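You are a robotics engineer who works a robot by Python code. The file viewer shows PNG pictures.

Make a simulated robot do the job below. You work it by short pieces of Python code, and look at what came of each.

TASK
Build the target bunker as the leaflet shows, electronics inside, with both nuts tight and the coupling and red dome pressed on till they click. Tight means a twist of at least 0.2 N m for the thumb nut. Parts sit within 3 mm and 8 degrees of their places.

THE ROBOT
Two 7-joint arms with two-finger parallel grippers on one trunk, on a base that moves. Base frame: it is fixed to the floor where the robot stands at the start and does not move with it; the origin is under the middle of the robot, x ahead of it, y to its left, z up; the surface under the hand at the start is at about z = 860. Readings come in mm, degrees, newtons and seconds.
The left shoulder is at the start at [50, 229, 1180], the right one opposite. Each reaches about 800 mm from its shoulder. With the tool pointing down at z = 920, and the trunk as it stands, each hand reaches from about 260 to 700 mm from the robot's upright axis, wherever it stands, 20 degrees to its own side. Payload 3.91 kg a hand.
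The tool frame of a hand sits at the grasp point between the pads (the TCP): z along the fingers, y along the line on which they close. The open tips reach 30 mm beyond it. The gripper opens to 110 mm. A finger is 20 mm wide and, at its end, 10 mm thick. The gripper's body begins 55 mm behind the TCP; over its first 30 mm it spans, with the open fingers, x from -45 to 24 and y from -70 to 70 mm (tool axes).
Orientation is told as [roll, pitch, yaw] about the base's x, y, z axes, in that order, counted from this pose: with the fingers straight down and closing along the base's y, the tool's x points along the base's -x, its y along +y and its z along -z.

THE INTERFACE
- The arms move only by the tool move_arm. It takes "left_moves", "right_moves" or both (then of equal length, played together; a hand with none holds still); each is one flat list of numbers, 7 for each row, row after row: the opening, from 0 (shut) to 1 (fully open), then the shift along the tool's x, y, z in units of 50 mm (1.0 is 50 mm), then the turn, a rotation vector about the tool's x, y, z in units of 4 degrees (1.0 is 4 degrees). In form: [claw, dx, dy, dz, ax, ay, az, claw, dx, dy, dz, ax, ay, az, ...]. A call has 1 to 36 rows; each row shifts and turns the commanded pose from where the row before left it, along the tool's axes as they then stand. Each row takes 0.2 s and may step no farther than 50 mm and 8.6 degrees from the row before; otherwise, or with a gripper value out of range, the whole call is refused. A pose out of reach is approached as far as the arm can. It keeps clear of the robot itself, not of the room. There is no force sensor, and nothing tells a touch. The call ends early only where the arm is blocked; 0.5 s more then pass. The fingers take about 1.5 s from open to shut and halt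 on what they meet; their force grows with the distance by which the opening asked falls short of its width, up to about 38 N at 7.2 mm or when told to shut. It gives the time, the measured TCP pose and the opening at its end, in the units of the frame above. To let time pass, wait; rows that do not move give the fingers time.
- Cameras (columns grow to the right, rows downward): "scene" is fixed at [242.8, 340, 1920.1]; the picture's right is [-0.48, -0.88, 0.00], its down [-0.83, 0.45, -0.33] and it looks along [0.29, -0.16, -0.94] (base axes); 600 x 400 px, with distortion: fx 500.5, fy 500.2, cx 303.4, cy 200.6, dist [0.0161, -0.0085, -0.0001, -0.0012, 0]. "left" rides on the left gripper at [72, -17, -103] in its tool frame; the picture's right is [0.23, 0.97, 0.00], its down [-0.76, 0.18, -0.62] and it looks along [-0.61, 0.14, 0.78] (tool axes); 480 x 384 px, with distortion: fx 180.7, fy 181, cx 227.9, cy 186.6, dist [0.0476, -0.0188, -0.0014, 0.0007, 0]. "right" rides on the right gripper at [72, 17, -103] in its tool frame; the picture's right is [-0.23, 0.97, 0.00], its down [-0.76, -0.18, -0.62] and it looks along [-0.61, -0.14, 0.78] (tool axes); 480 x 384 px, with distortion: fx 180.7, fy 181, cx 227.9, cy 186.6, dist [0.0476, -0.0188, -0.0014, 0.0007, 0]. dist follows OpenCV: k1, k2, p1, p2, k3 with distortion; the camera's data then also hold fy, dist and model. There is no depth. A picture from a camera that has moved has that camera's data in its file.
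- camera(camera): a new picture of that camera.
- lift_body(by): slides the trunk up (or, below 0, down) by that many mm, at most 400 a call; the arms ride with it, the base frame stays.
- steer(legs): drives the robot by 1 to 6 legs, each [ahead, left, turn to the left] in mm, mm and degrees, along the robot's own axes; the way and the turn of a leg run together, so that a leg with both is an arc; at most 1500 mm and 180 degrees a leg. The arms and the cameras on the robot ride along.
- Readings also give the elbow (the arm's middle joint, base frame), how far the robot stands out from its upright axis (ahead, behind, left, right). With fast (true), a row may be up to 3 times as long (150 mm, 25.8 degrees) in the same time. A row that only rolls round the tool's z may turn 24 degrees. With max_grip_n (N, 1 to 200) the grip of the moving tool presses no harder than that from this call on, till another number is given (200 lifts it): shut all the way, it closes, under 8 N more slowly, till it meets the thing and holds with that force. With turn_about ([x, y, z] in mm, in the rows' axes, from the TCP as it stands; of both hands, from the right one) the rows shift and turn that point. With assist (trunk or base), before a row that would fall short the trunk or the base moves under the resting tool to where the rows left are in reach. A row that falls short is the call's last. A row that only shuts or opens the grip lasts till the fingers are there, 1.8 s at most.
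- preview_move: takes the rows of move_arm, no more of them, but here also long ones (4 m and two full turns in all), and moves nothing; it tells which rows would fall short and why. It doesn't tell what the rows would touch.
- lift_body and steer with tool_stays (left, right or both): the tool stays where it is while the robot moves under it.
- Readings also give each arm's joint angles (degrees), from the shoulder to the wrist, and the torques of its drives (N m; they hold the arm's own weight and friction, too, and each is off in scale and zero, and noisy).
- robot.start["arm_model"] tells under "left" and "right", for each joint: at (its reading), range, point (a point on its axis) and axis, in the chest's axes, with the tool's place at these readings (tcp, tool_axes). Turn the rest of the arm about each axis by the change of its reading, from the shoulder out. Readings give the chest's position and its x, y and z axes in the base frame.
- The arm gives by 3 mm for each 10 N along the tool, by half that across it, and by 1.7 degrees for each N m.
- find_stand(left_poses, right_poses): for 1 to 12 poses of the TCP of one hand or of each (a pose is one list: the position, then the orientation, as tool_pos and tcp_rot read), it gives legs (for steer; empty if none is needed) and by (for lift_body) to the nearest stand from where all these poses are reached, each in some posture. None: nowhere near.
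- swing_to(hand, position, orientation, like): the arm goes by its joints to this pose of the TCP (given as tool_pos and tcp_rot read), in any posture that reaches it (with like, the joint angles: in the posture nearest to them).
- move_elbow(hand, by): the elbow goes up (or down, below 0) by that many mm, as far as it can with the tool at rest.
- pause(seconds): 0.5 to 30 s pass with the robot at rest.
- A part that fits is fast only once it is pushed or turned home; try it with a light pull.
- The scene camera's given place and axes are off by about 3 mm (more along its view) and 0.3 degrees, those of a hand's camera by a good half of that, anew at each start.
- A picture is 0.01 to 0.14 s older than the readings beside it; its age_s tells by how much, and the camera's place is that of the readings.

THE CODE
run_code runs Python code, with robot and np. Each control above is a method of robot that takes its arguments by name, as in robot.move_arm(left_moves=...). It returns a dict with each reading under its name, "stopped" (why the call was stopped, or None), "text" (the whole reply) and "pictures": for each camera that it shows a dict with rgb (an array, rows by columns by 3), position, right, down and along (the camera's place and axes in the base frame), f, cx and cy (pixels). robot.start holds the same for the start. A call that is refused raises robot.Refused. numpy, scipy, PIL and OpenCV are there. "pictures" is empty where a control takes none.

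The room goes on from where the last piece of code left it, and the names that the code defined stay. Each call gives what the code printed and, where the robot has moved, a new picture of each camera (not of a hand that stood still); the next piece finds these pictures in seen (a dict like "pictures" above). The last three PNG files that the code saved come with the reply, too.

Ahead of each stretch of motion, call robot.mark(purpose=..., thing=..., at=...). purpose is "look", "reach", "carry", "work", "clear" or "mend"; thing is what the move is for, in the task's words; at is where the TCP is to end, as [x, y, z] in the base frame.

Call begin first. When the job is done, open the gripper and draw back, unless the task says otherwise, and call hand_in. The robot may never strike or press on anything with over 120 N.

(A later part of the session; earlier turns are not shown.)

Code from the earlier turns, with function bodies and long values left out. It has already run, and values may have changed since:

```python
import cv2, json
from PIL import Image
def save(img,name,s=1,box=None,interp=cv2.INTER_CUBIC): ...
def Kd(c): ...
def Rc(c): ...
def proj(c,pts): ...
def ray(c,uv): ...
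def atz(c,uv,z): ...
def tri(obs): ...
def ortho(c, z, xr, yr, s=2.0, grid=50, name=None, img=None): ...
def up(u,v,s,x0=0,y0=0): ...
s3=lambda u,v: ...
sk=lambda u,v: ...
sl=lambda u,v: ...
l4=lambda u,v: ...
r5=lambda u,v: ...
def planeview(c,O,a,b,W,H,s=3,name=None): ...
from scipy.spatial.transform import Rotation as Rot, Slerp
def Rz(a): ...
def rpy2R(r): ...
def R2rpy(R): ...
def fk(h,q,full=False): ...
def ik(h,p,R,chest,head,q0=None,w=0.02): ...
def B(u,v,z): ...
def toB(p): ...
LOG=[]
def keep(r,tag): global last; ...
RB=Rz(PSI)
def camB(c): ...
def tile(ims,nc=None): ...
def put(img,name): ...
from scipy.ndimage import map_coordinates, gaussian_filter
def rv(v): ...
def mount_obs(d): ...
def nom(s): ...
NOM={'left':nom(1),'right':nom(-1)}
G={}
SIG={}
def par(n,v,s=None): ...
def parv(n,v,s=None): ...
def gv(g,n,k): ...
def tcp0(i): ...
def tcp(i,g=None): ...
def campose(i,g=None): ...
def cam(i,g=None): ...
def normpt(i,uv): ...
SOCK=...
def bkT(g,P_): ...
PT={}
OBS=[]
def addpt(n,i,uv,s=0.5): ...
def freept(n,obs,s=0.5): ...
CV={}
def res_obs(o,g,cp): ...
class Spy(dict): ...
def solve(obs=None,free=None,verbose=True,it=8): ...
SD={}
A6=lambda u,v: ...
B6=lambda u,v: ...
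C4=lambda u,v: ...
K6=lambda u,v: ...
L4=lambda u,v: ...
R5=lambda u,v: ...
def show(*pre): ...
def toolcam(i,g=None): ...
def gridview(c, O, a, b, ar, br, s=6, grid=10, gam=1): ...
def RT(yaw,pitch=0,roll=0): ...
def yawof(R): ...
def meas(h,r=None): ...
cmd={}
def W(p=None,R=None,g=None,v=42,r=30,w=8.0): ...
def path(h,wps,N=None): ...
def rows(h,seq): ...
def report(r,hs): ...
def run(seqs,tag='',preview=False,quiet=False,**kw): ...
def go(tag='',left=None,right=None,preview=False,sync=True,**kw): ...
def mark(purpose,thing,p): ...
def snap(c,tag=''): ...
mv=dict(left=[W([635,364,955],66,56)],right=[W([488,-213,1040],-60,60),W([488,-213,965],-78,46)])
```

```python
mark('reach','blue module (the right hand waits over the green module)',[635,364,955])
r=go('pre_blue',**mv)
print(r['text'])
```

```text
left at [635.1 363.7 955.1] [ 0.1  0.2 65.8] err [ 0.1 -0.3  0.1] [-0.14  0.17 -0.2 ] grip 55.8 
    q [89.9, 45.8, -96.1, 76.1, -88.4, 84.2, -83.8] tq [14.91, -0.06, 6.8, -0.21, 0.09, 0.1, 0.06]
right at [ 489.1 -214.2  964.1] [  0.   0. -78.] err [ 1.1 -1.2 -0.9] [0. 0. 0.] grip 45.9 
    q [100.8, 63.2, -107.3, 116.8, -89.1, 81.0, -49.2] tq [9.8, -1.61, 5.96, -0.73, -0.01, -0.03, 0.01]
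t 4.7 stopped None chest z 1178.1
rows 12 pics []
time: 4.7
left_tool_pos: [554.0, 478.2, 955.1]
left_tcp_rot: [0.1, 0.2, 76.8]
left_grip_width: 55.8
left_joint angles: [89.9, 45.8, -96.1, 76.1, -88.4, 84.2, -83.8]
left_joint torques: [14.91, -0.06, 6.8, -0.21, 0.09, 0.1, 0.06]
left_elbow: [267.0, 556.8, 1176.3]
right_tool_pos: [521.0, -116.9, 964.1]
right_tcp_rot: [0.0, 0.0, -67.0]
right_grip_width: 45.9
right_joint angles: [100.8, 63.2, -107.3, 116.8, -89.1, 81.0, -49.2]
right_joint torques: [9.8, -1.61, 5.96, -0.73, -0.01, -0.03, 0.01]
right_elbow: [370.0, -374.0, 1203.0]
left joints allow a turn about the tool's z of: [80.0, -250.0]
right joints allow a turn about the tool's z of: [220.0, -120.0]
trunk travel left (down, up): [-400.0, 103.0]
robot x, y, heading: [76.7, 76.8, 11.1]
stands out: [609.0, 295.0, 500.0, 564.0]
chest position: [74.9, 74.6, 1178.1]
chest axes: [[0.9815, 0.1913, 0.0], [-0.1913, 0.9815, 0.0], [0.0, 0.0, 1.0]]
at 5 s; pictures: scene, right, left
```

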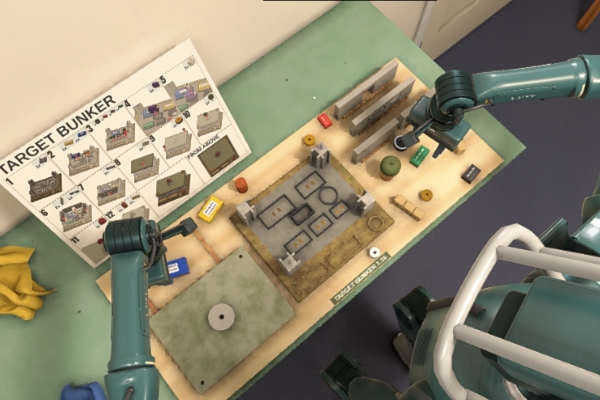

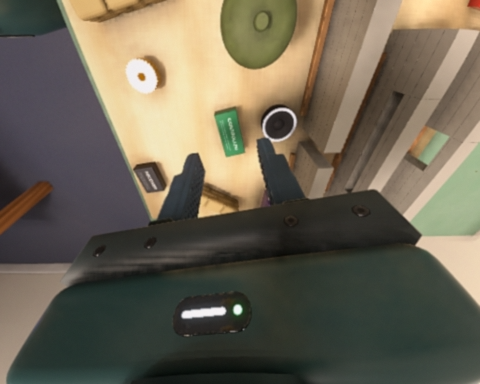

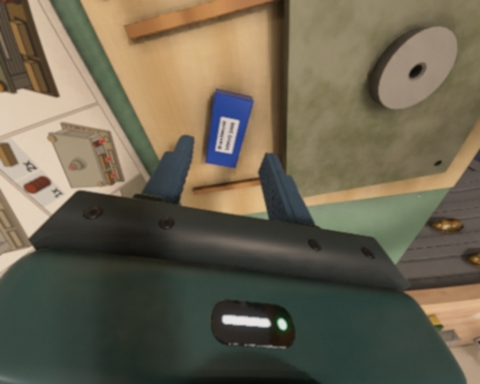

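```python
def grab(tag=''):
    r=dict(last);r['pictures']=seen;n0=len(LOG);keep(r,tag);out={}
    for i in range(n0,len(LOG)):
        c=LOG[i]['cam'];out[c]=i
        if c!='scene': LOG[i]['cmd']=[np.copy(x) for x in cmd[c]]
    print(out);return out
I=grab('pre_blue')
for h in ('left','right'):
    m=mount_obs(LOG[I[h]]);print(h,m[0].round(2),m[1].round(4).tolist())
rr=robot.camera(camera='left');print(rr.keys(),rr['text'],{k:v for k,v in rr['pictures']['left'].items() if k!='rgb'},LOG[I['left']]['position'])
print(np.abs(rr['pictures']['left']['rgb'].astype(float)-LOG[I['left']]['rgb']).mean())
save(LOG[I['left']]['rgb'],'a.png',4,(0,0,480,260))
save(LOG[I['right']]['rgb'],'b.png',4,(0,0,480,260))
```

```text
{'scene': 6, 'right': 7, 'left': 8}
left [  73.43  -17.16 -102.97] [[0.2293, 0.9734, -0.0013], [-0.761, 0.1784, -0.6238], [-0.6069, 0.144, 0.7816]]
right [  72.83   14.73 -105.4 ] [[-0.2265, 0.974, -0.0018], [-0.7612, -0.1782, -0.6235], [-0.6076, -0.1398, 0.7818]]
dict_keys(['stopped', 'text', 'taken', 'pictures']) taken {'position': array([ 554.2,  403.1, 1058.3]), 'right': array([-1.0e+00, -9.0e-04,  3.8e-03]), 'down': array([0.0016, 0.7834, 0.6214]), 'along': array([-0.0036,  0.6214, -0.7835]), 'f': 180.7, 'cx': 227.9, 'cy': 186.6, 'fy': 181.0, 'dist': array([ 0.0476, -0.0188, -0.0014,  0.0007,  0.    ]), 'model': 'radial', 'age_s': 0.045} [ 554.2  403.1 1058.3]
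7.461807364004629
at 5 s; pictures: a.png, b.png
```

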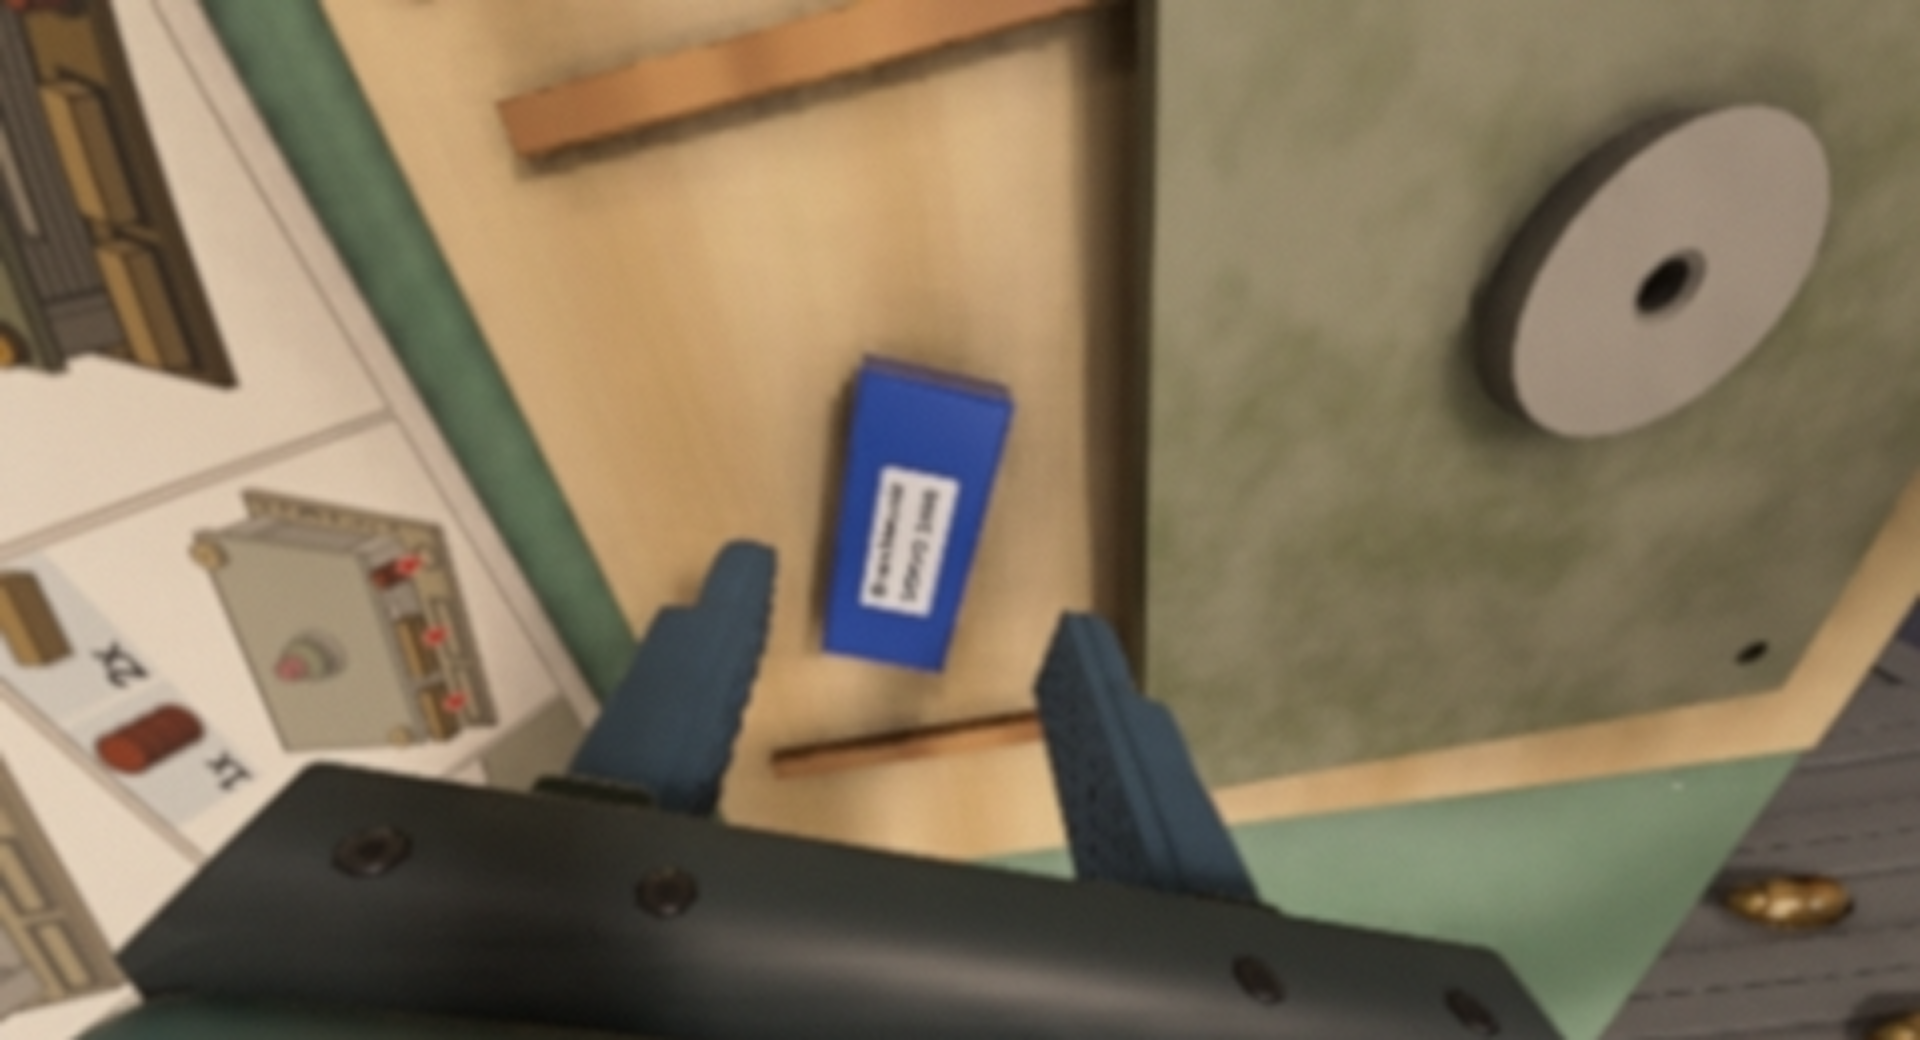

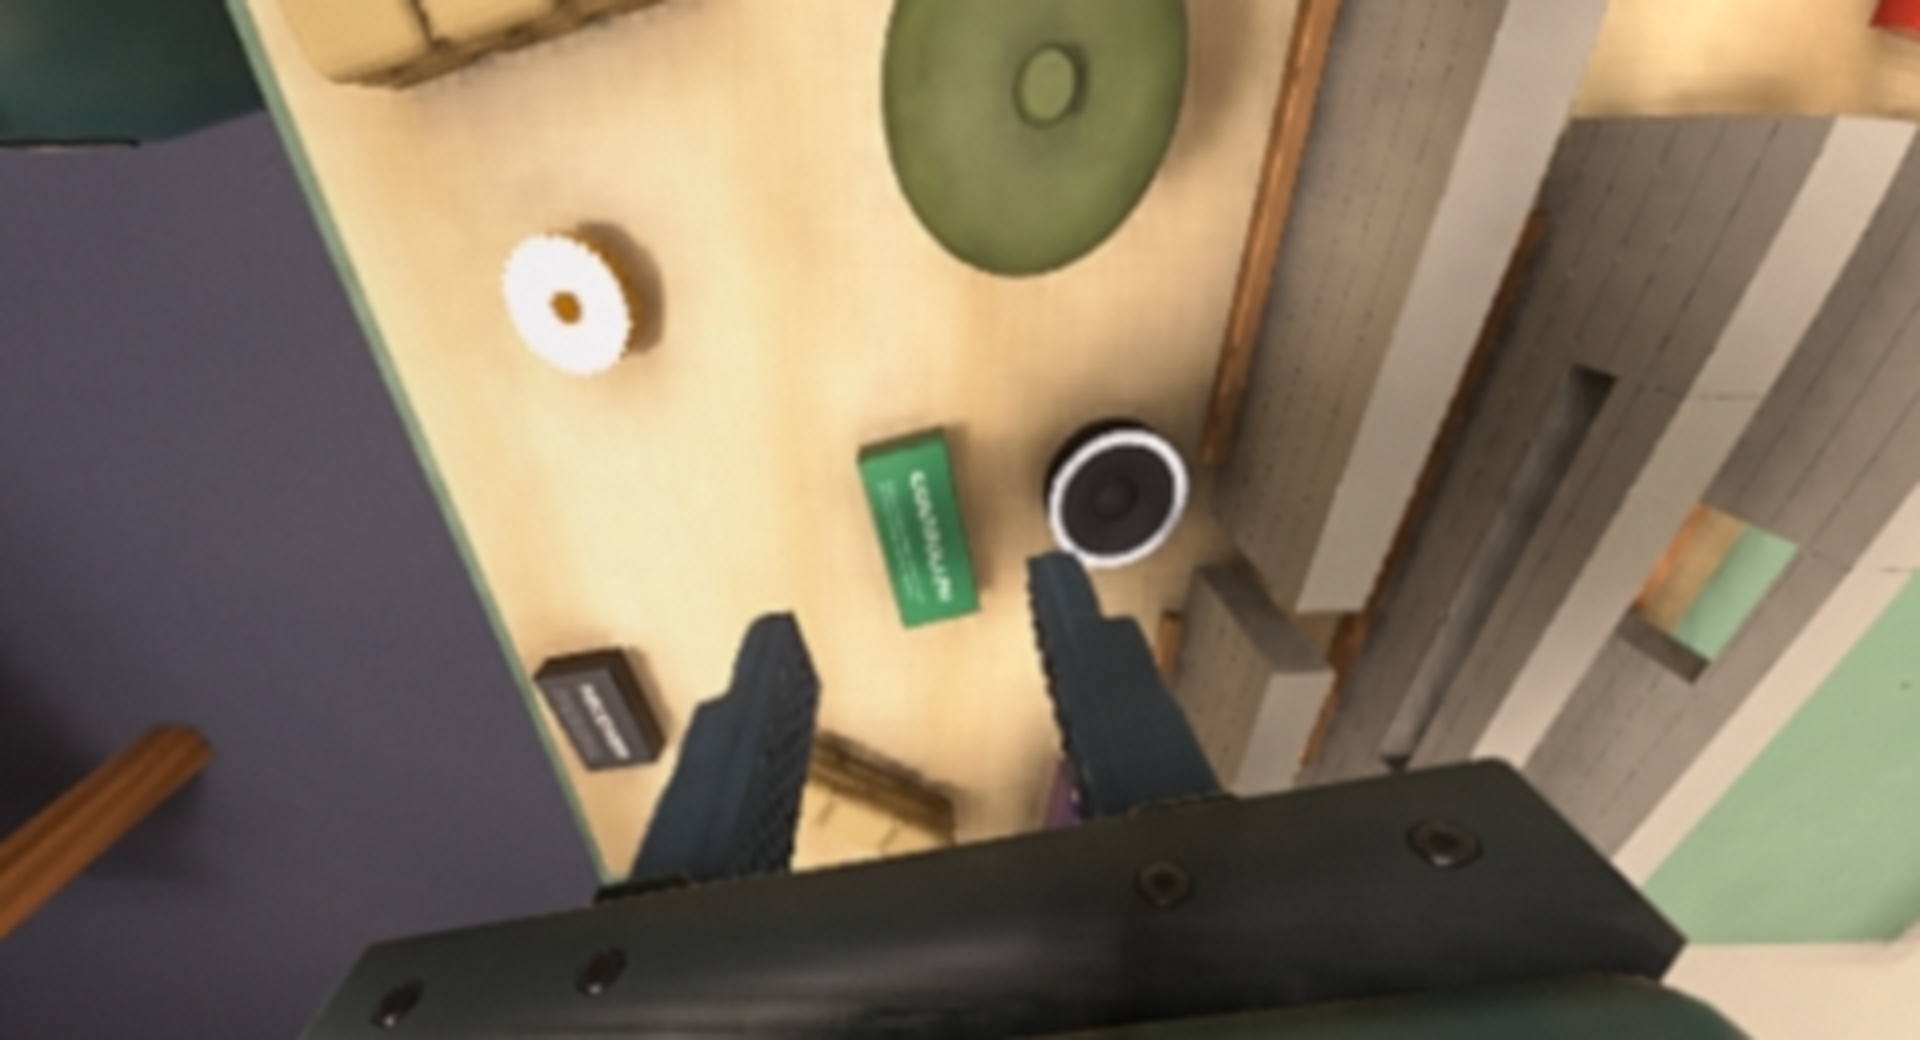

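```python
def boxhit(o,D,c,R,hs):
    # rays from o to o+D (N,3) against a box; True where hit before the end
    oo=R.T@(o-c);dd=D@R
    with np.errstate(divide='ignore',invalid='ignore'):
        t1=(-hs-oo)/dd;t2=(hs-oo)/dd
    tn=np.nanmax(np.minimum(t1,t2),1);tf=np.nanmin(np.maximum(t1,t2),1)
    return (tn<tf)&(tn>0)&(tn<0.985)
OCC={}  # name -> (centre, yaw, half sizes, first image, last image)
def occluded(i,X,skip=(),fing=True,m=1.3):
    o,_=campose(i);D=X-o;h=np.zeros(len(X),bool);d=LOG[i]
    if d['cam']!='scene':
        p,R=tcp(i);w=d['gw']/2
        bx=[([-10,0,-100],[33,76,45.5])]
        if fing: bx+=[([0,s*(w+5),15],[10+m,5+m,15+m]) for s in(1,-1)]+[([0,s*(w+7.5),-28],[10+m,7.5+m,28+m]) for s in(1,-1)]
        for c,hs in bx: h|=boxhit(o,D,p+R@np.array(c,float),R,np.array(hs,float))
    for n,(c,y,hs,i0,i1) in OCC.items():
        if n not in skip and i0<=i<=i1: h|=boxhit(o,D,np.array(c,float),Rz(y),np.array(hs,float)+m)
    return h
def measure(i,n,ts,mode='edge',win=2.5,thr=10,s=0.35,skip=(),fing=True,proj_=None):
    OBS[:]=[o for o in OBS if not(o['k']=='c' and o['n']==n and o['i']==i)]
    c=cam(i);F=CV[n];ts=np.array(ts,float);X=F(G,ts,i);a=proj(c,X);b=proj(c,F(G,ts+1e-3,i))
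    t=b-a;t/=np.linalg.norm(t,axis=1,keepdims=True);nr=np.c_[-t[:,1],t[:,0]]
    Hh,Ww=c['rgb'].shape[:2]
    ok=np.isfinite(a).all(1)&(a[:,0]>4)&(a[:,0]<Ww-5)&(a[:,1]>3)&(a[:,1]<Hh-5)&~occluded(i,X,skip,fing)
    ext=win+(1.5 if mode=='edge' else 5);k=np.arange(-ext,ext+.01,0.25);T=[];U=[]
    if 'flt' not in LOG[i]: LOG[i]['flt']=c['rgb'].astype(np.float32)
    im=LOG[i]['flt']
    for j in np.where(ok)[0]:
        q=a[j]+k[:,None,None]*nr[j]+np.array([-1.,0,1])[None,:,None]*t[j]
        pr=cv2.remap(im,q[...,0].astype(np.float32),q[...,1].astype(np.float32),cv2.INTER_CUBIC).mean(1)
        if mode=='edge':
            gr=gaussian_filter(pr,(2,0),order=(1,0))*4
            gm=np.linalg.norm(gr,axis=1) if proj_ is None else np.abs(gr@np.array(proj_))
            m=np.argmax(gm*(abs(k)<=win)*np.exp(-0.5*(k/(1.3*win))**2))
            while 0<m<len(k)-1 and max(gm[m-1],gm[m+1])>gm[m]: m+=1 if gm[m+1]>gm[m-1] else -1
            if abs(k[m])>win or gm[m]<thr: continue
            e=k[m]+0.25*0.5*(gm[m-1]-gm[m+1])/(gm[m-1]-2*gm[m]+gm[m+1])
        else:
            y=gaussian_filter(pr.mean(1),1);m=np.argmin(np.where(abs(k)<=win,y,1e9))
            l=y[:m+1].max();r_=y[m:].max();
            if min(l,r_)-y[m]<thr*2: continue
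            ll=(l+y[m])/2;lr=(r_+y[m])/2;m1=m;m2=m
            while y[m1]<ll:m1-=1
            while y[m2]<lr:m2+=1
            e=(k[m1]+0.25*(y[m1]-ll)/(y[m1]-y[m1+1])+k[m2]-0.25*(y[m2]-lr)/(y[m2]-y[m2-1]))/2
            if abs(e)>win: continue
        T.append(ts[j]);U.append(a[j]+e*nr[j])
    if len(T)>=2: OBS.append(dict(k='c',n=n,i=i,t=np.array(T),x=normpt(i,U),uv=np.array(U),s=s*max(1,np.sqrt(len(T)/4))))
    return len(T)
def seg(fa): return lambda g,t,i:(lambda A: A[0]+np.asarray(t)[:,None]*(A[1]-A[0]))(fa(g,i))
def nts(i,n,lo=0.1,hi=0.9,step=3.0):
    a=proj(cam(i),CV[n](G,np.array([lo,hi]),i));L=np.linalg.norm(a[1]-a[0])
    return np.linspace(lo,hi,int(np.clip(L/step if np.isfinite(L) else 10,2,24)))
def overlay(i,box=None,s=5,names=None,gam=0.8,extra=None):
    c=cam(i);im=(255*(c['rgb']/255.)**gam).astype(np.uint8);x0,y0,x1,y1=box or (0,0,im.shape[1],min(260,im.shape[0]))
    im=cv2.resize(im[y0:y1,x0:x1],None,fx=s,fy=s,interpolation=cv2.INTER_CUBIC)
    cv=lambda uv:((np.array(uv)-[x0,y0]+.5)*s-.5)
    def poly(X,col):
        q=cv(proj(c,X));q=q[np.isfinite(q).all(1)]
        if len(q)>1: cv2.polylines(im,[(np.clip(q,-9e3,9e3)*16).astype(np.int32)],False,col,1,cv2.LINE_AA,4)
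    for o in OBS:
        if o['i']!=i: continue
        if o['k']=='c':
            poly(CV[o['n']](G,np.linspace(0,1,40),i),(0,255,0))
            for u in cv(o['uv']): cv2.circle(im,tuple((u*16).astype(int)),24,(255,0,0),-1,cv2.LINE_AA,4)
        else:
            cv2.drawMarker(im,tuple(cv(o['uv']).round().astype(int)),(255,0,0),cv2.MARKER_CROSS,8);cv2.drawMarker(im,tuple(cv(proj(c,PT[o['n']](G))[0]).round().astype(int)),(0,255,0),cv2.MARKER_TILTED_CROSS,8)
    for n in names or []: poly(CV[n](G,np.linspace(0,1,40),i),(255,255,0))
    for X in extra or []: poly(X,(0,255,255))
    return im
# sockets
CN=np.array([[1,1],[1,-1],[-1,-1],[-1,1],[1,1]])*.5
for n in SOCK:
    for k in range(4):
        CV[f'rim_{n}{k}']=seg(lambda g,i,n=n,k=k:(lambda s:bkT(g,np.c_[s[:2]+CN[k:k+2]*s[2:],[g['rimh']]*2]))(gv(g,'s_'+n,4)))
circ=lambda t:np.c_[np.cos(2*np.pi*t),np.sin(2*np.pi*t),0*t]
CV['rim_ring']=lambda g,t,i:bkT(g,circ(t)*g['s_ring2']+[g['s_ring0'],g['s_ring1'],g['rimh']])
def sockets(i,which=None,win=2):
    for n in which or list(SOCK)+['ring']:
        if n=='ring': measure(i,'rim_ring',np.arange(0,1,1/32),'ridge',win,s=0.3)
        else:
            for k in range(4): measure(i,f'rim_{n}{k}',nts(i,f'rim_{n}{k}',.15,.85),'ridge',win,s=0.3)
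for n,c in dict(FL=(481,168),FR=(481,-33),BL=(619,168),BR=(619,-33)).items(): OCC['post'+n]=((*c,912),0,(16,16,32),0,1e9)
# boxes
par('zb',870,5)
POSE={}
def tablepose(n,zname='zb'): return lambda g,i:(np.array([g[n+'0'],g[n+'1'],g[zname]]),Rz(g[n+'2']))
def boxmodel(n,dn,pose):
    # local x: width, local y: length, z up from the bottom
    POSE[n]=(pose,dn)
    def pts(g,i,loc):
        p,R=pose(g,i);return (loc*gv(g,dn,3))@R.T+p
    for k in range(4):
        CV[f'{n}_t{k}']=seg(lambda g,i,k=k:pts(g,i,np.c_[CN[k:k+2],[1,1]]))
        CV[f'{n}_b{k}']=seg(lambda g,i,k=k:pts(g,i,np.c_[CN[k:k+2],[0,0]]))
        CV[f'{n}_v{k}']=seg(lambda g,i,k=k:pts(g,i,np.c_[CN[[k,k]],[0,1]]))
def boxedges(i,n,win=2.5,bottom=True,thr=8,inner=True,**kw):
    pose,dn=POSE[n];p,R=pose(G,i);d=gv(G,dn,3);o=R.T@(campose(i)[0]-p)
    vis=[o[0]>d[0]/2,o[1]<-d[1]/2,o[0]<-d[0]/2,o[1]>d[1]/2];c=cam(i)
    OBS[:]=[ob for ob in OBS if not(ob['i']==i and ob['n'].startswith(n+'_'))]
    for k in range(4):
        a=proj(c,CV[f'{n}_t{k}'](G,np.array([.45,.55]),i));b=proj(c,CV[f'{n}_b{k}'](G,np.array([.5]),i))[0]
        t=(a[1]-a[0])/np.linalg.norm(a[1]-a[0]);sep=abs(t[0]*(b-a[0])[1]-t[1]*(b-a[0])[0])
        if not vis[k] or (sep>4 and inner): measure(i,f'{n}_t{k}',nts(i,f'{n}_t{k}'),'edge',min(win,sep/2.2) if vis[k] else win,thr,skip=(n,),**kw)
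        if vis[k] and bottom: measure(i,f'{n}_b{k}',nts(i,f'{n}_b{k}'),'edge',win,thr,s=0.5,skip=(n,),**kw)
        if vis[k]!=vis[k-1] and len(nts(i,f'{n}_v{k}',.2,.8))>2: measure(i,f'{n}_v{k}',nts(i,f'{n}_v{k}',.2,.8),'edge',win,thr,skip=(n,),**kw)
# gripper
parv('gs',[20,26,51,-60],[5,5,5,5])   # screws: x, inner y, outer y, z
def toolpt(g,i,X):
    p,R=tcp(i,g);return np.array(X,float)@R.T+p
parv('gf',[10,30,15,0],[0.3,0.3,1,0.3])  # half width, tip z, thickness above, pad offset
for sg in (1,-1):
    wy=lambda g,i:LOG[i]['gw']/2+g['gf3']
    CV[f'f_out{sg}']=seg(lambda g,i,sg=sg:toolpt(g,i,[[g['gf0'],sg*(wy(g,i)+g['gf2']),-2],[g['gf0'],sg*(wy(g,i)+g['gf2']),-38]]))
    CV[f'f_far{sg}']=seg(lambda g,i,sg=sg:toolpt(g,i,[[-g['gf0'],sg*wy(g,i),28],[-g['gf0'],sg*wy(g,i),-25]]))
    CV[f'f_tip{sg}']=seg(lambda g,i,sg=sg:toolpt(g,i,[[g['gf0'],sg*(wy(g,i)+1),g['gf1']],[g['gf0'],sg*(wy(g,i)+8),g['gf1']]]))
    CV[f'f_tin{sg}']=seg(lambda g,i,sg=sg:toolpt(g,i,[[g['gf0'],sg*wy(g,i),g['gf1']],[-g['gf0'],sg*wy(g,i),g['gf1']]]))
def fingers(i):
    for sg in (1,-1):
        for n in ('out','far','tip','tin'):
            if n in('far','tin') and LOG[i]['gw']<60 and sg==(1 if LOG[i]['cam']=='right' else -1): continue
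            measure(i,f'f_{n}{sg}',nts(i,f'f_{n}{sg}',.2,.8,1.5),'edge',2.2,8,fing=False)
for k,(a,sg) in enumerate([(2,-1),(1,-1),(1,1),(2,1)]):
    for i,uvs in ((8,[(372,851),(666,891),(1257,978),(1472,1011)]),(7,[(398,1003),(601,972),(1164,884),(1445,843)])):
        PT[f'scr{i}_{k}']=lambda g,i=i,a=a,sg=sg:toolpt(g,i,[g['gs0'],sg*g[f'gs{a}'],g['gs3']]);addpt(f'scr{i}_{k}',i,up(*uvs[k],4),0.4)
for n in list(SIG):
    if n[0]=='i' and n[1].isdigit(): SIG[n]=(0,0.65 if int(n[-1])<3 else 0.08)
for i in (7,8): parv(f'i{i}_',[0]*6,[0.65]*3+[0.08]*3)
freept('boss',[(8,up(1670,283,4))],0.5);freept('roofholeL',[A6(555,1516),(8,up(1752,652,4))],0.3)
freept('nut1',[(7,up(566,308,4))],0.4)
OBS[:]=[o for o in OBS if o['n'] not in ('spk',)]
parv('d_blue',[33,70,17],5);parv('t_blue',[635,364,-24]);boxmodel('blueT','d_blue',tablepose('t_blue'))
parv('d_green',[25,50,11],5);parv('t_green',[488,-213,12]);boxmodel('greenT','d_green',tablepose('t_green'))
solve(verbose=False)
put(tile([overlay(8,(130,70,340,210),4,[n for n in CV if n.startswith(('blueT','f_'))]),overlay(7,(130,70,340,210),4,[n for n in CV if n.startswith(('greenT','f_'))])]),'a.png')
show('m_left','m_right','m_scene','bk','gs','p_nut1','p_boss','p_roofholeL')
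```

```text
m_left [-2.18, 0.14, 1.15, 0.07, 0.04, -0.11] +- [0.68, 0.54, 1.21, 0.13, 0.11, 0.08]
m_right [0.07, -0.89, -1.15, 0.08, 0.02, -0.25] +- [0.69, 0.54, 1.21, 0.14, 0.11, 0.08]
m_scene [1.01, -0.24, 4.7, 0.07, -0.3, -0.18] +- [2.49, 2.54, 2.12, 0.14, 0.13, 0.1]
bk [550.04, 65.5, 884.8, -0.54] +- [1.03, 0.69, 1.63, 0.61]
gs [22.05, 25.78, 47.02, -64.21] +- [1.52, 0.75, 1.35, 1.57]
p_nut1 [412.62, -164.33, 883.38] +- [0.71, 0.61, 1.75]
p_boss [488.89, 337.76, 898.07] +- [0.91, 0.62, 1.72]
p_roofholeL [416.15, 441.89, 881.92] +- [1.07, 0.9, 1.71]
at 5 s; pictures: a.png
```

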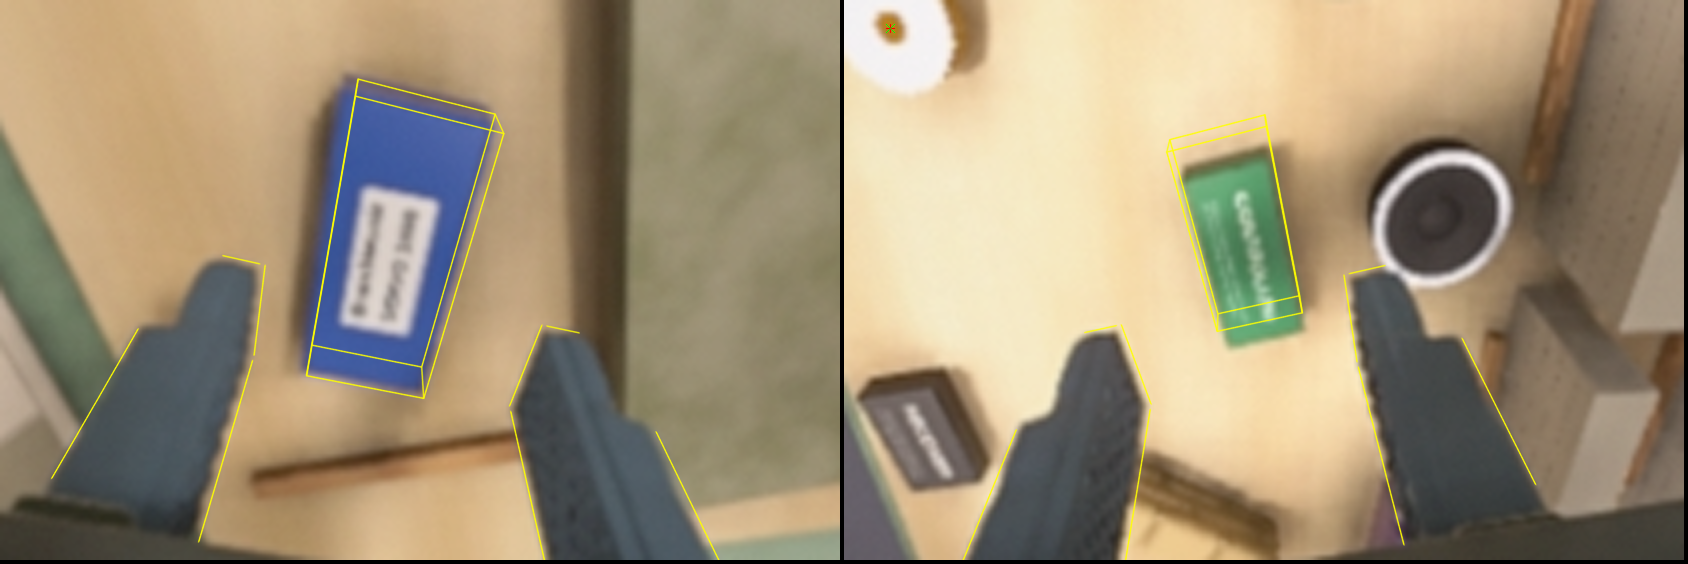

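```python
G['t_green1']=-219;G['t_blue0']=636.3
for rep in range(2):
    for i in (1,2,4,5,7,8): fingers(i)
    for i in (1,2,3,4,5,6): sockets(i,None)
    for i in (0,2,5,8): boxedges(i,'blueT',3 if i==8 else 2)
    for i in (0,1,4,6,7): boxedges(i,'greenT',3 if i==7 else 2)
    solve(verbose=rep==1)
show('m_left','m_right','m_scene','bk','gs','gf','zb','t_blue','d_blue','t_green','d_green','rimh','s_blue','s_yellow','s_green','s_black','s_red','s_ring')
put(tile([overlay(8,(130,70,340,210),4),overlay(7,(130,70,340,210),4),overlay(4,(210,50,420,190),4),overlay(2,(60,20,270,160),4)],2),'a.png')
```

```text
img 0 scene 48 med px 0.1 rms 0.14 
img 1 right 245 med px 0.1 rms 0.4 [ 0.35 -0.48  0.13 -0.09 -0.01  0.05]
img 2 left 299 med px 0.13 rms 0.3 [-0.19  0.14  0.64 -0.01 -0.01 -0.04]
img 3 scene 151 med px 0.1 rms 0.47 
img 4 right 281 med px 0.1 rms 0.3 [-0.43 -0.19 -0.6  -0.01  0.01 -0.02]
img 5 left 210 med px 0.11 rms 0.24 [-0.03 -0.09  0.25 -0.02 -0.01 -0.01]
img 6 scene 121 med px 0.08 rms 0.52 
img 7 right 107 med px 0.17 rms 0.34 [ 0.03  0.44 -0.07  0.01 -0.   -0.  ]
img 8 left 140 med px 0.1 rms 0.26 [ 0.22  0.19 -0.22  0.   -0.01  0.02]
m_left [-2.99, 0.42, 2.53, -0.1, -0.09, -0.14] +- [0.19, 0.16, 0.4, 0.08, 0.06, 0.04]
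m_right [-0.84, -1.52, 0.23, -0.13, -0.18, -0.25] +- [0.2, 0.15, 0.4, 0.08, 0.06, 0.04]
m_scene [-0.51, -0.11, 6.9, 0.13, -0.38, -0.09] +- [2.16, 2.37, 1.25, 0.13, 0.11, 0.06]
bk [549.75, 66.1, 883.03, -0.34] +- [0.49, 0.36, 0.82, 0.16]
gs [22.34, 25.23, 46.02, -63.48] +- [0.27, 0.15, 0.25, 0.41]
gf [9.68, 29.91, 13.6, 0.59] +- [0.06, 0.29, 0.09, 0.1]
zb [869.0] +- [1.0]
t_blue [636.13, 362.5, -22.44] +- [0.51, 0.53, 0.3]
d_blue [33.57, 69.66, 16.38] +- [0.29, 0.43, 0.94]
t_green [490.35, -219.15, 12.54] +- [0.46, 0.61, 0.44]
d_green [23.48, 49.84, 9.47] +- [0.31, 0.68, 1.23]
rimh [1.44] +- [0.21]
s_blue [42.5, 49.0, 38.64, 74.73] +- [0.02, 0.02, 0.2, 0.21]
s_yellow [43.83, -47.27, 34.66, 59.65] +- [0.29, 0.19, 0.19, 0.25]
s_green [-40.57, 56.82, 27.71, 53.67] +- [0.18, 0.27, 0.17, 0.22]
s_black [-40.2, -5.47, 29.52, 43.52] +- [0.23, 0.27, 0.18, 0.19]
s_red [-40.08, -59.66, 24.44, 36.63] +- [0.36, 0.31, 0.21, 0.28]
s_ring [0.38, -61.4, 19.6] +- [0.38, 0.27, 0.14]
at 5 s; pictures: a.png
```

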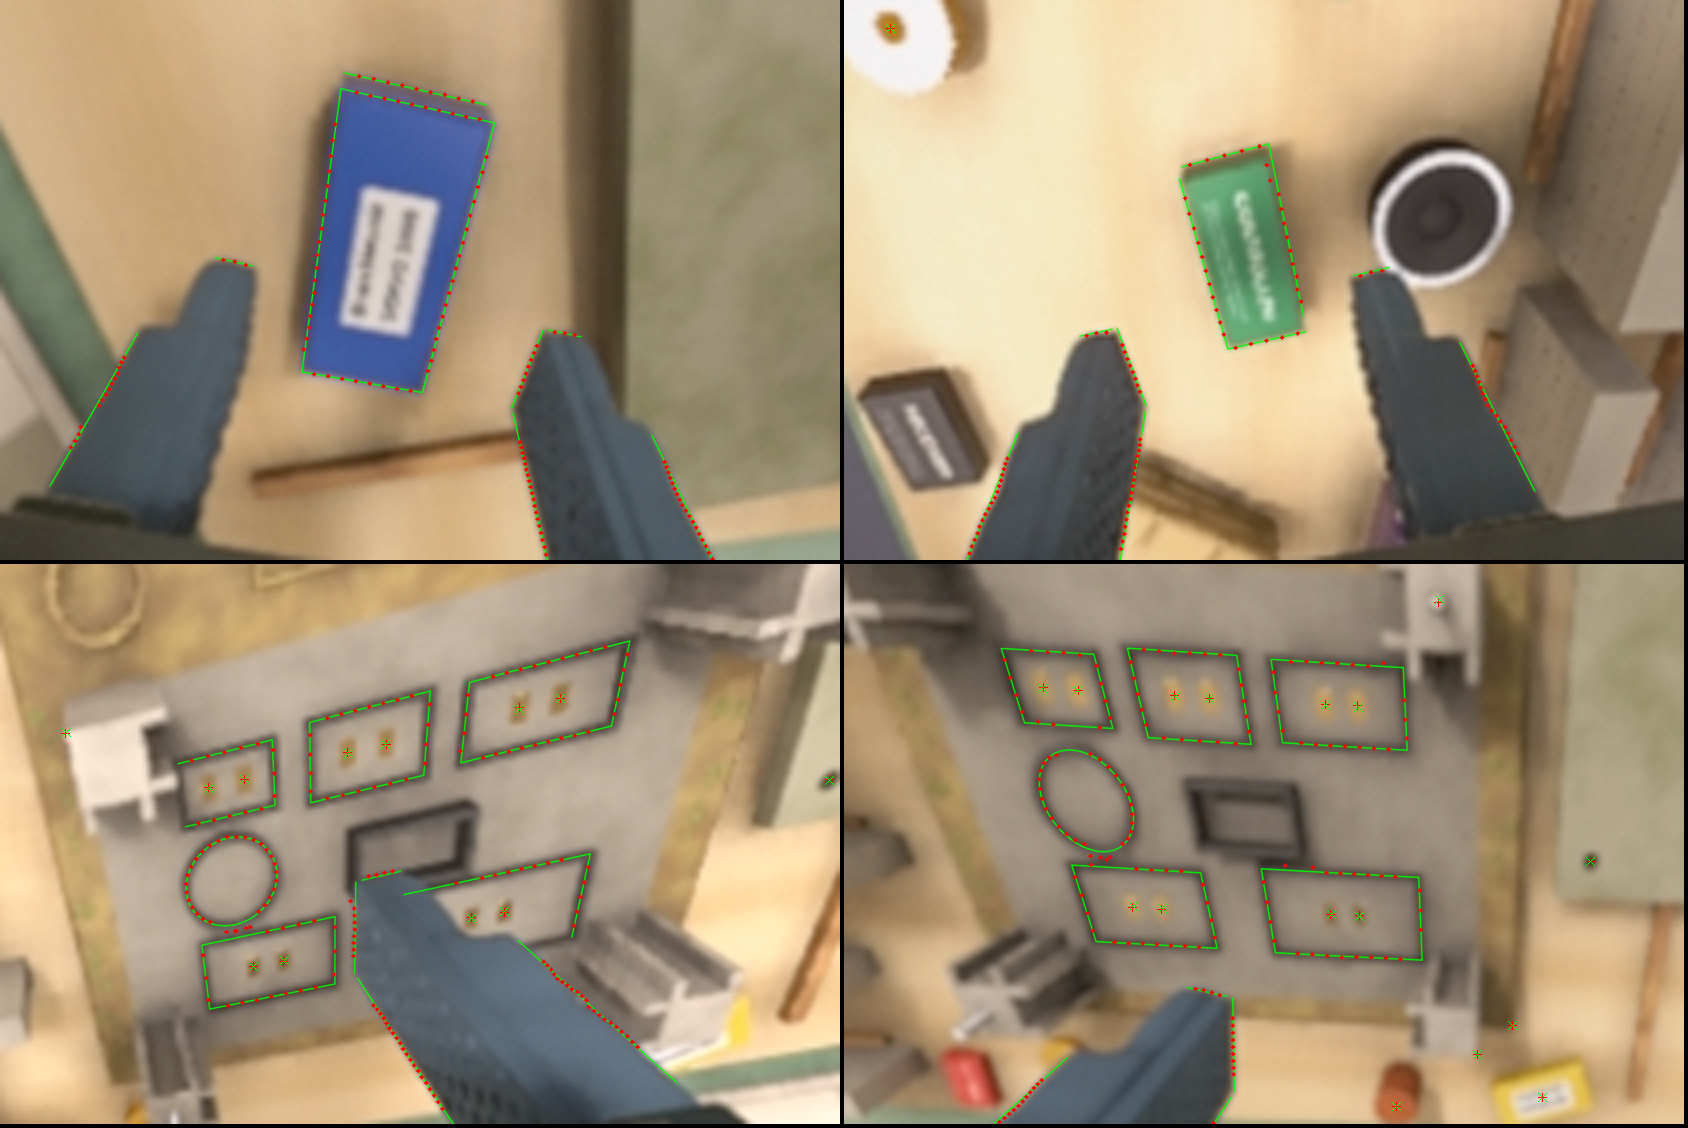

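```python
def snap(c,tag=''):
    r=dict(last);r['pictures']=robot.camera(camera=c)['pictures'];keep(r,tag)
    i=len(LOG)-1
    if c!='scene':
        LOG[i]['cmd']=[np.copy(x) for x in cmd[c]];parv(f'i{i}_',[0]*6,[0.65]*3+[0.08]*3)
    return i
def hold(h,n=1,g=None):
    p,R,gg=cmd[h];return [(p,R,gg if g is None else g/110.)]*n
def sock(n): return bkT(G,[G[f's_{n}0'],G[f's_{n}1'],0])
mark('reach','blue module',[636.1,362.5,904.5])
s=path('left',[W([636.1,362.5,904.5],67.6,48,v=25)]);s+=[(s[-1][0],s[-1][1],0.0)]
r=run({'left':s},'grip_blue',max_grip_n=20)
ia=snap('left','grip_blue')
if 29<r['left_grip_width']<36:
    t=sock('blue');print(t)
    mark('carry','blue module',[t[0],t[1],918.5])
    r=go('over_blue',left=[W([636,362.5,1010],72,r=70),W([t[0],t[1],1010],89.7,r=30),W([t[0],t[1],931],v=30)])
    ib=snap('left','over_blue');print(ia,ib)
```

```text
left at [636.1 360.5 904.5] [-0.  -0.1 67.6] err [-0. -2.  0.] [ 0.09 -0.04  0.  ] grip 34.1 
    q [84.7, 44.4, -97.1, 74.1, -90.7, 78.6, -82.3] tq [14.56, -0.34, 6.42, 0.01, 0.06, 0.03, 0.05]
t 7.2 stopped None chest z 1178.1
rows 5 pics []
[592.5464764  114.84291786 883.03015278]
left at [591.7 112.8 930.6] [-0.  -0.1 89.7] err [-0.9 -2.1 -0.4] [ 0.1 -0.   0. ] grip 34.1 
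    q [88.0, 18.5, -97.9, 81.0, -90.6, 81.3, -27.7] tq [15.27, -0.9, 6.96, 0.06, 0.01, -0.1, 0.04]
t 10.0 stopped None chest z 1178.6
rows 12 pics []
9 10
at 10 s; pictures: scene, left
```

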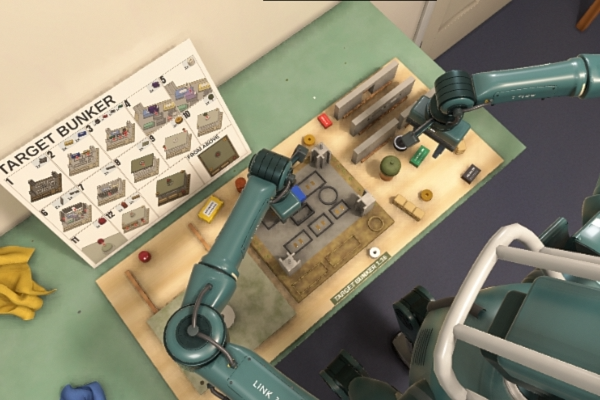

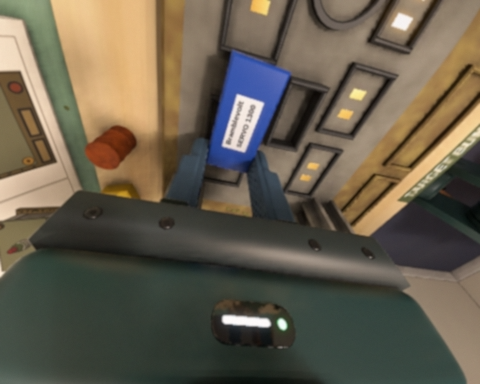

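```python
def handpose(n):
    # params: x,y,z of the bottom centre in tool axes, then a small turn; base orientation HB[n]
    def f(g,i):
        p,R=tcp(i,g);e=gv(g,n,6);return p+R@e[:3],R@rv(e[3:])@HB[n]
    return f
HB={}
def inhand(n,dn,i,pobj,Robj,sig=(2,0.3,0.6,0.5,0.7,0.5),kind='box'):
    p,R=cmd_of(i);e=R.T@(np.array(pobj)-p);e[1]=0 if sig[1]<1 else e[1]
    M=R.T@Robj;a=np.degrees(np.arctan2(M[1,0],-M[0,0]));a=np.round(a/90)*90
    HB['h_'+n]=np.diag([-1.,1,-1])@Rz(a)
    for k in range(6): G.pop(f'h_{n}{k}',None)
    parv('h_'+n,[*e,0,0,0],sig)
    if kind=='box': boxmodel(n+'H',dn,handpose('h_'+n))
def cmd_of(i): return LOG[i]['cmd'][0],LOG[i]['cmd'][1]
inhand('blue','d_blue',9,[G['t_blue0'],G['t_blue1'],G['zb']],Rz(G['t_blue2']),sig=(2,0.3,1.5,0.5,0.7,0.5))
def occ_obj(n,i,key=None):
    pose,dn=POSE[n];p,R=pose(G,i);d=gv(G,dn,3)
    OCC[key or n]=(p+[0,0,d[2]/2],np.degrees(np.arctan2(R[1,0],R[0,0])),d/2,i,i)
OCC['servosock']=((551,76,890),0,(13,24,7),0,1e9)
for rep in range(2):
    for i in (9,10): occ_obj('blueH',i);boxedges(i,'blueH',4 if rep==0 else 2.5)
    sockets(10,None,4 if rep==0 else 2)
    solve(verbose=False)
show('m_left','bk','zb','h_blue','d_blue','i9_','i10_')
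for i in (8,9,10): print(tcp(i)[0].round(2),R2rpy(tcp(i)[1]).round(2),(tcp(i)[0]-LOG[i]['cmd'][0]).round(2))
put(tile([overlay(9,(150,20,320,200),4),overlay(10,(170,0,450,215),4)]),'a.png')
save(LOG[10]['rgb'],'b.png',6,(170,0,450,215))
```

```text
m_left [-2.9, 0.39, 2.72, -0.04, -0.08, -0.11] +- [0.18, 0.15, 0.38, 0.07, 0.06, 0.03]
bk [550.07, 65.93, 882.84, -0.38] +- [0.39, 0.32, 0.67, 0.14]
zb [868.87] +- [0.91]
h_blue [1.13, 0.32, 33.92, 0.17, 0.4, 1.49] +- [0.37, 0.17, 0.91, 0.49, 0.57, 0.33]
d_blue [33.62, 69.69, 16.42] +- [0.23, 0.38, 0.69]
i9_ [0.0, 0.0, 0.0, 0.0, -0.0, -0.0] +- [0.65, 0.65, 0.65, 0.08, 0.08, 0.08]
i10_ [-0.05, -0.02, -0.21, -0.01, -0.09, -0.01] +- [0.38, 0.33, 0.44, 0.07, 0.08, 0.06]
[635.25 363.33 954.73] [ 0.13  0.2  65.86] [ 0.25 -0.67 -0.27]
[636.12 360.79 904.33] [-1.000e-02 -4.000e-02  6.761e+01] [ 0.02 -1.71 -0.17]
[591.8  113.07 929.93] [-1.600e-01 -5.000e-02  8.967e+01] [-0.74 -1.77 -1.07]
at 10 s; pictures: b.png
```

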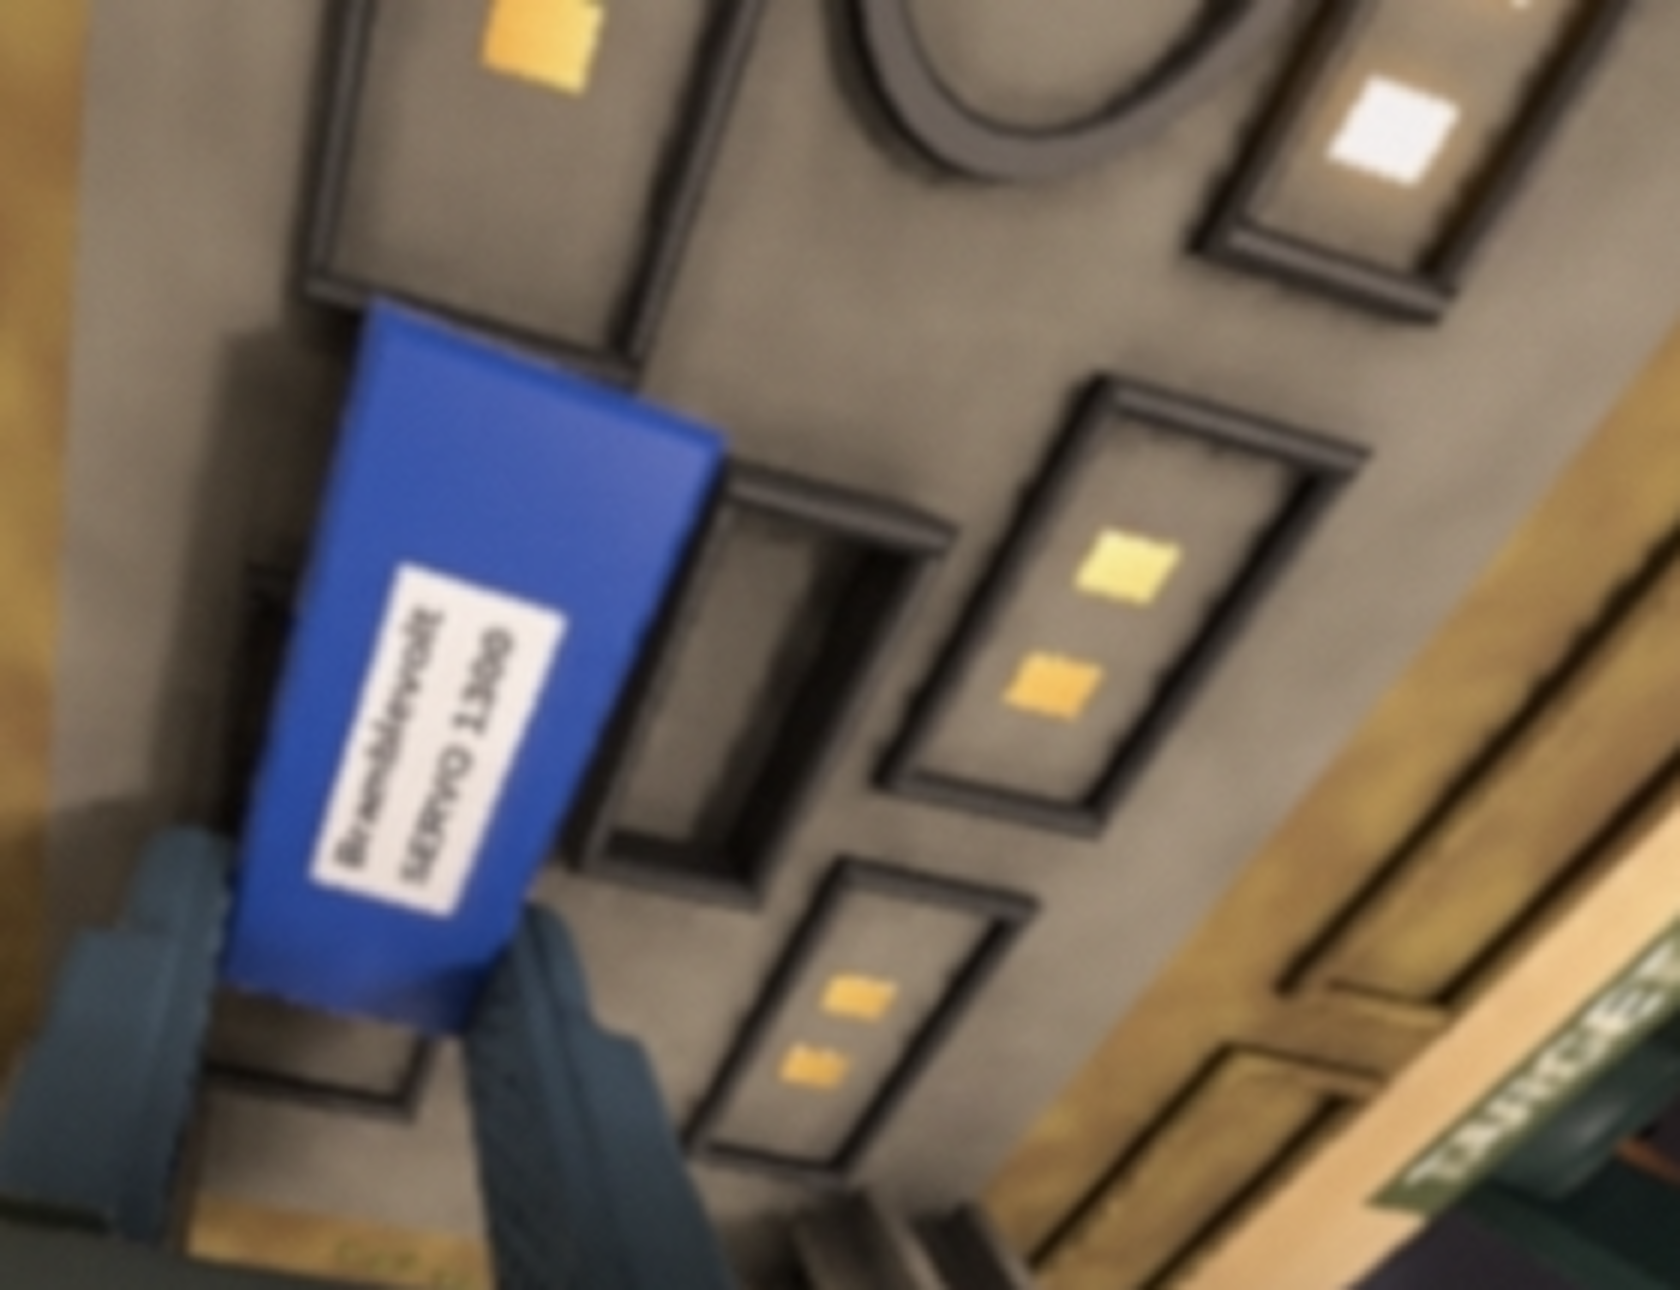

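```python
NF=[0]
def put(img,name=None):
    NF[0]+=1;Image.fromarray(img).save(f'v{NF[0]:03d}.png')
nm=[n for n in CV if n.startswith('blueH')]
put(tile([overlay(9,(120,20,340,220),4,nm),overlay(10,(120,20,340,220),4,nm)]))
print(LOG[9]['age_s'],LOG[10]['age_s'],LOG[9]['position']@RB,LOG[10]['position']@RB)
```

```text
0.048 0.05 [ 624.25961729  287.67097563 1007.6       ] [ 608.3563461    40.76918146 1033.1       ]
at 10 s; pictures: v001.png
```

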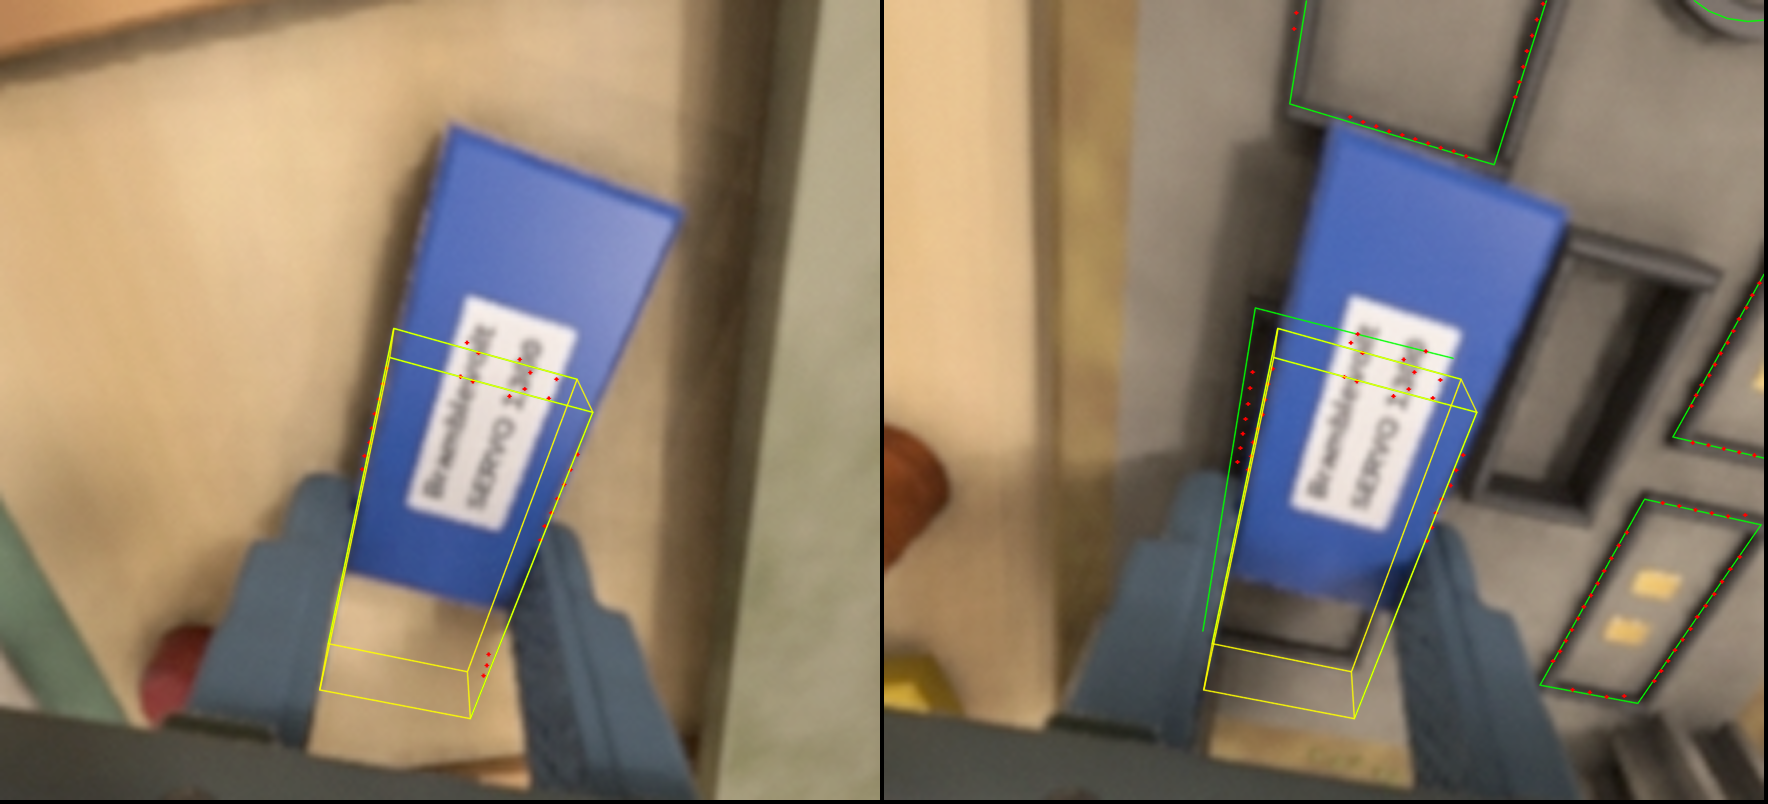

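```python
OBS[:]=[o for o in OBS if not(o['i'] in (9,10))]
for i in (9,10):
    for k in range(6): G[f'i{i}_{k}']=0
solve(verbose=False)
c=cam(9)
print(atz(c,[up(u,v,4,120,20) for u,v in [(452,135),(683,218),(347,572),(505,607)]],885.4).round(1))
put(tile([ortho(cam(i),885,(560,730),(250,460),3,20) for i in (0,8,9)]))
put(cv2.resize(LOG[9]['rgb'],None,fx=2,fy=2))
```

```text
[[623.2 296.3 885.4]
 [592.6 310.8 885.4]
 [652.5 358.5 885.4]
 [623.5 371.4 885.4]]
at 10 s; pictures: v002.png, v003.png
```

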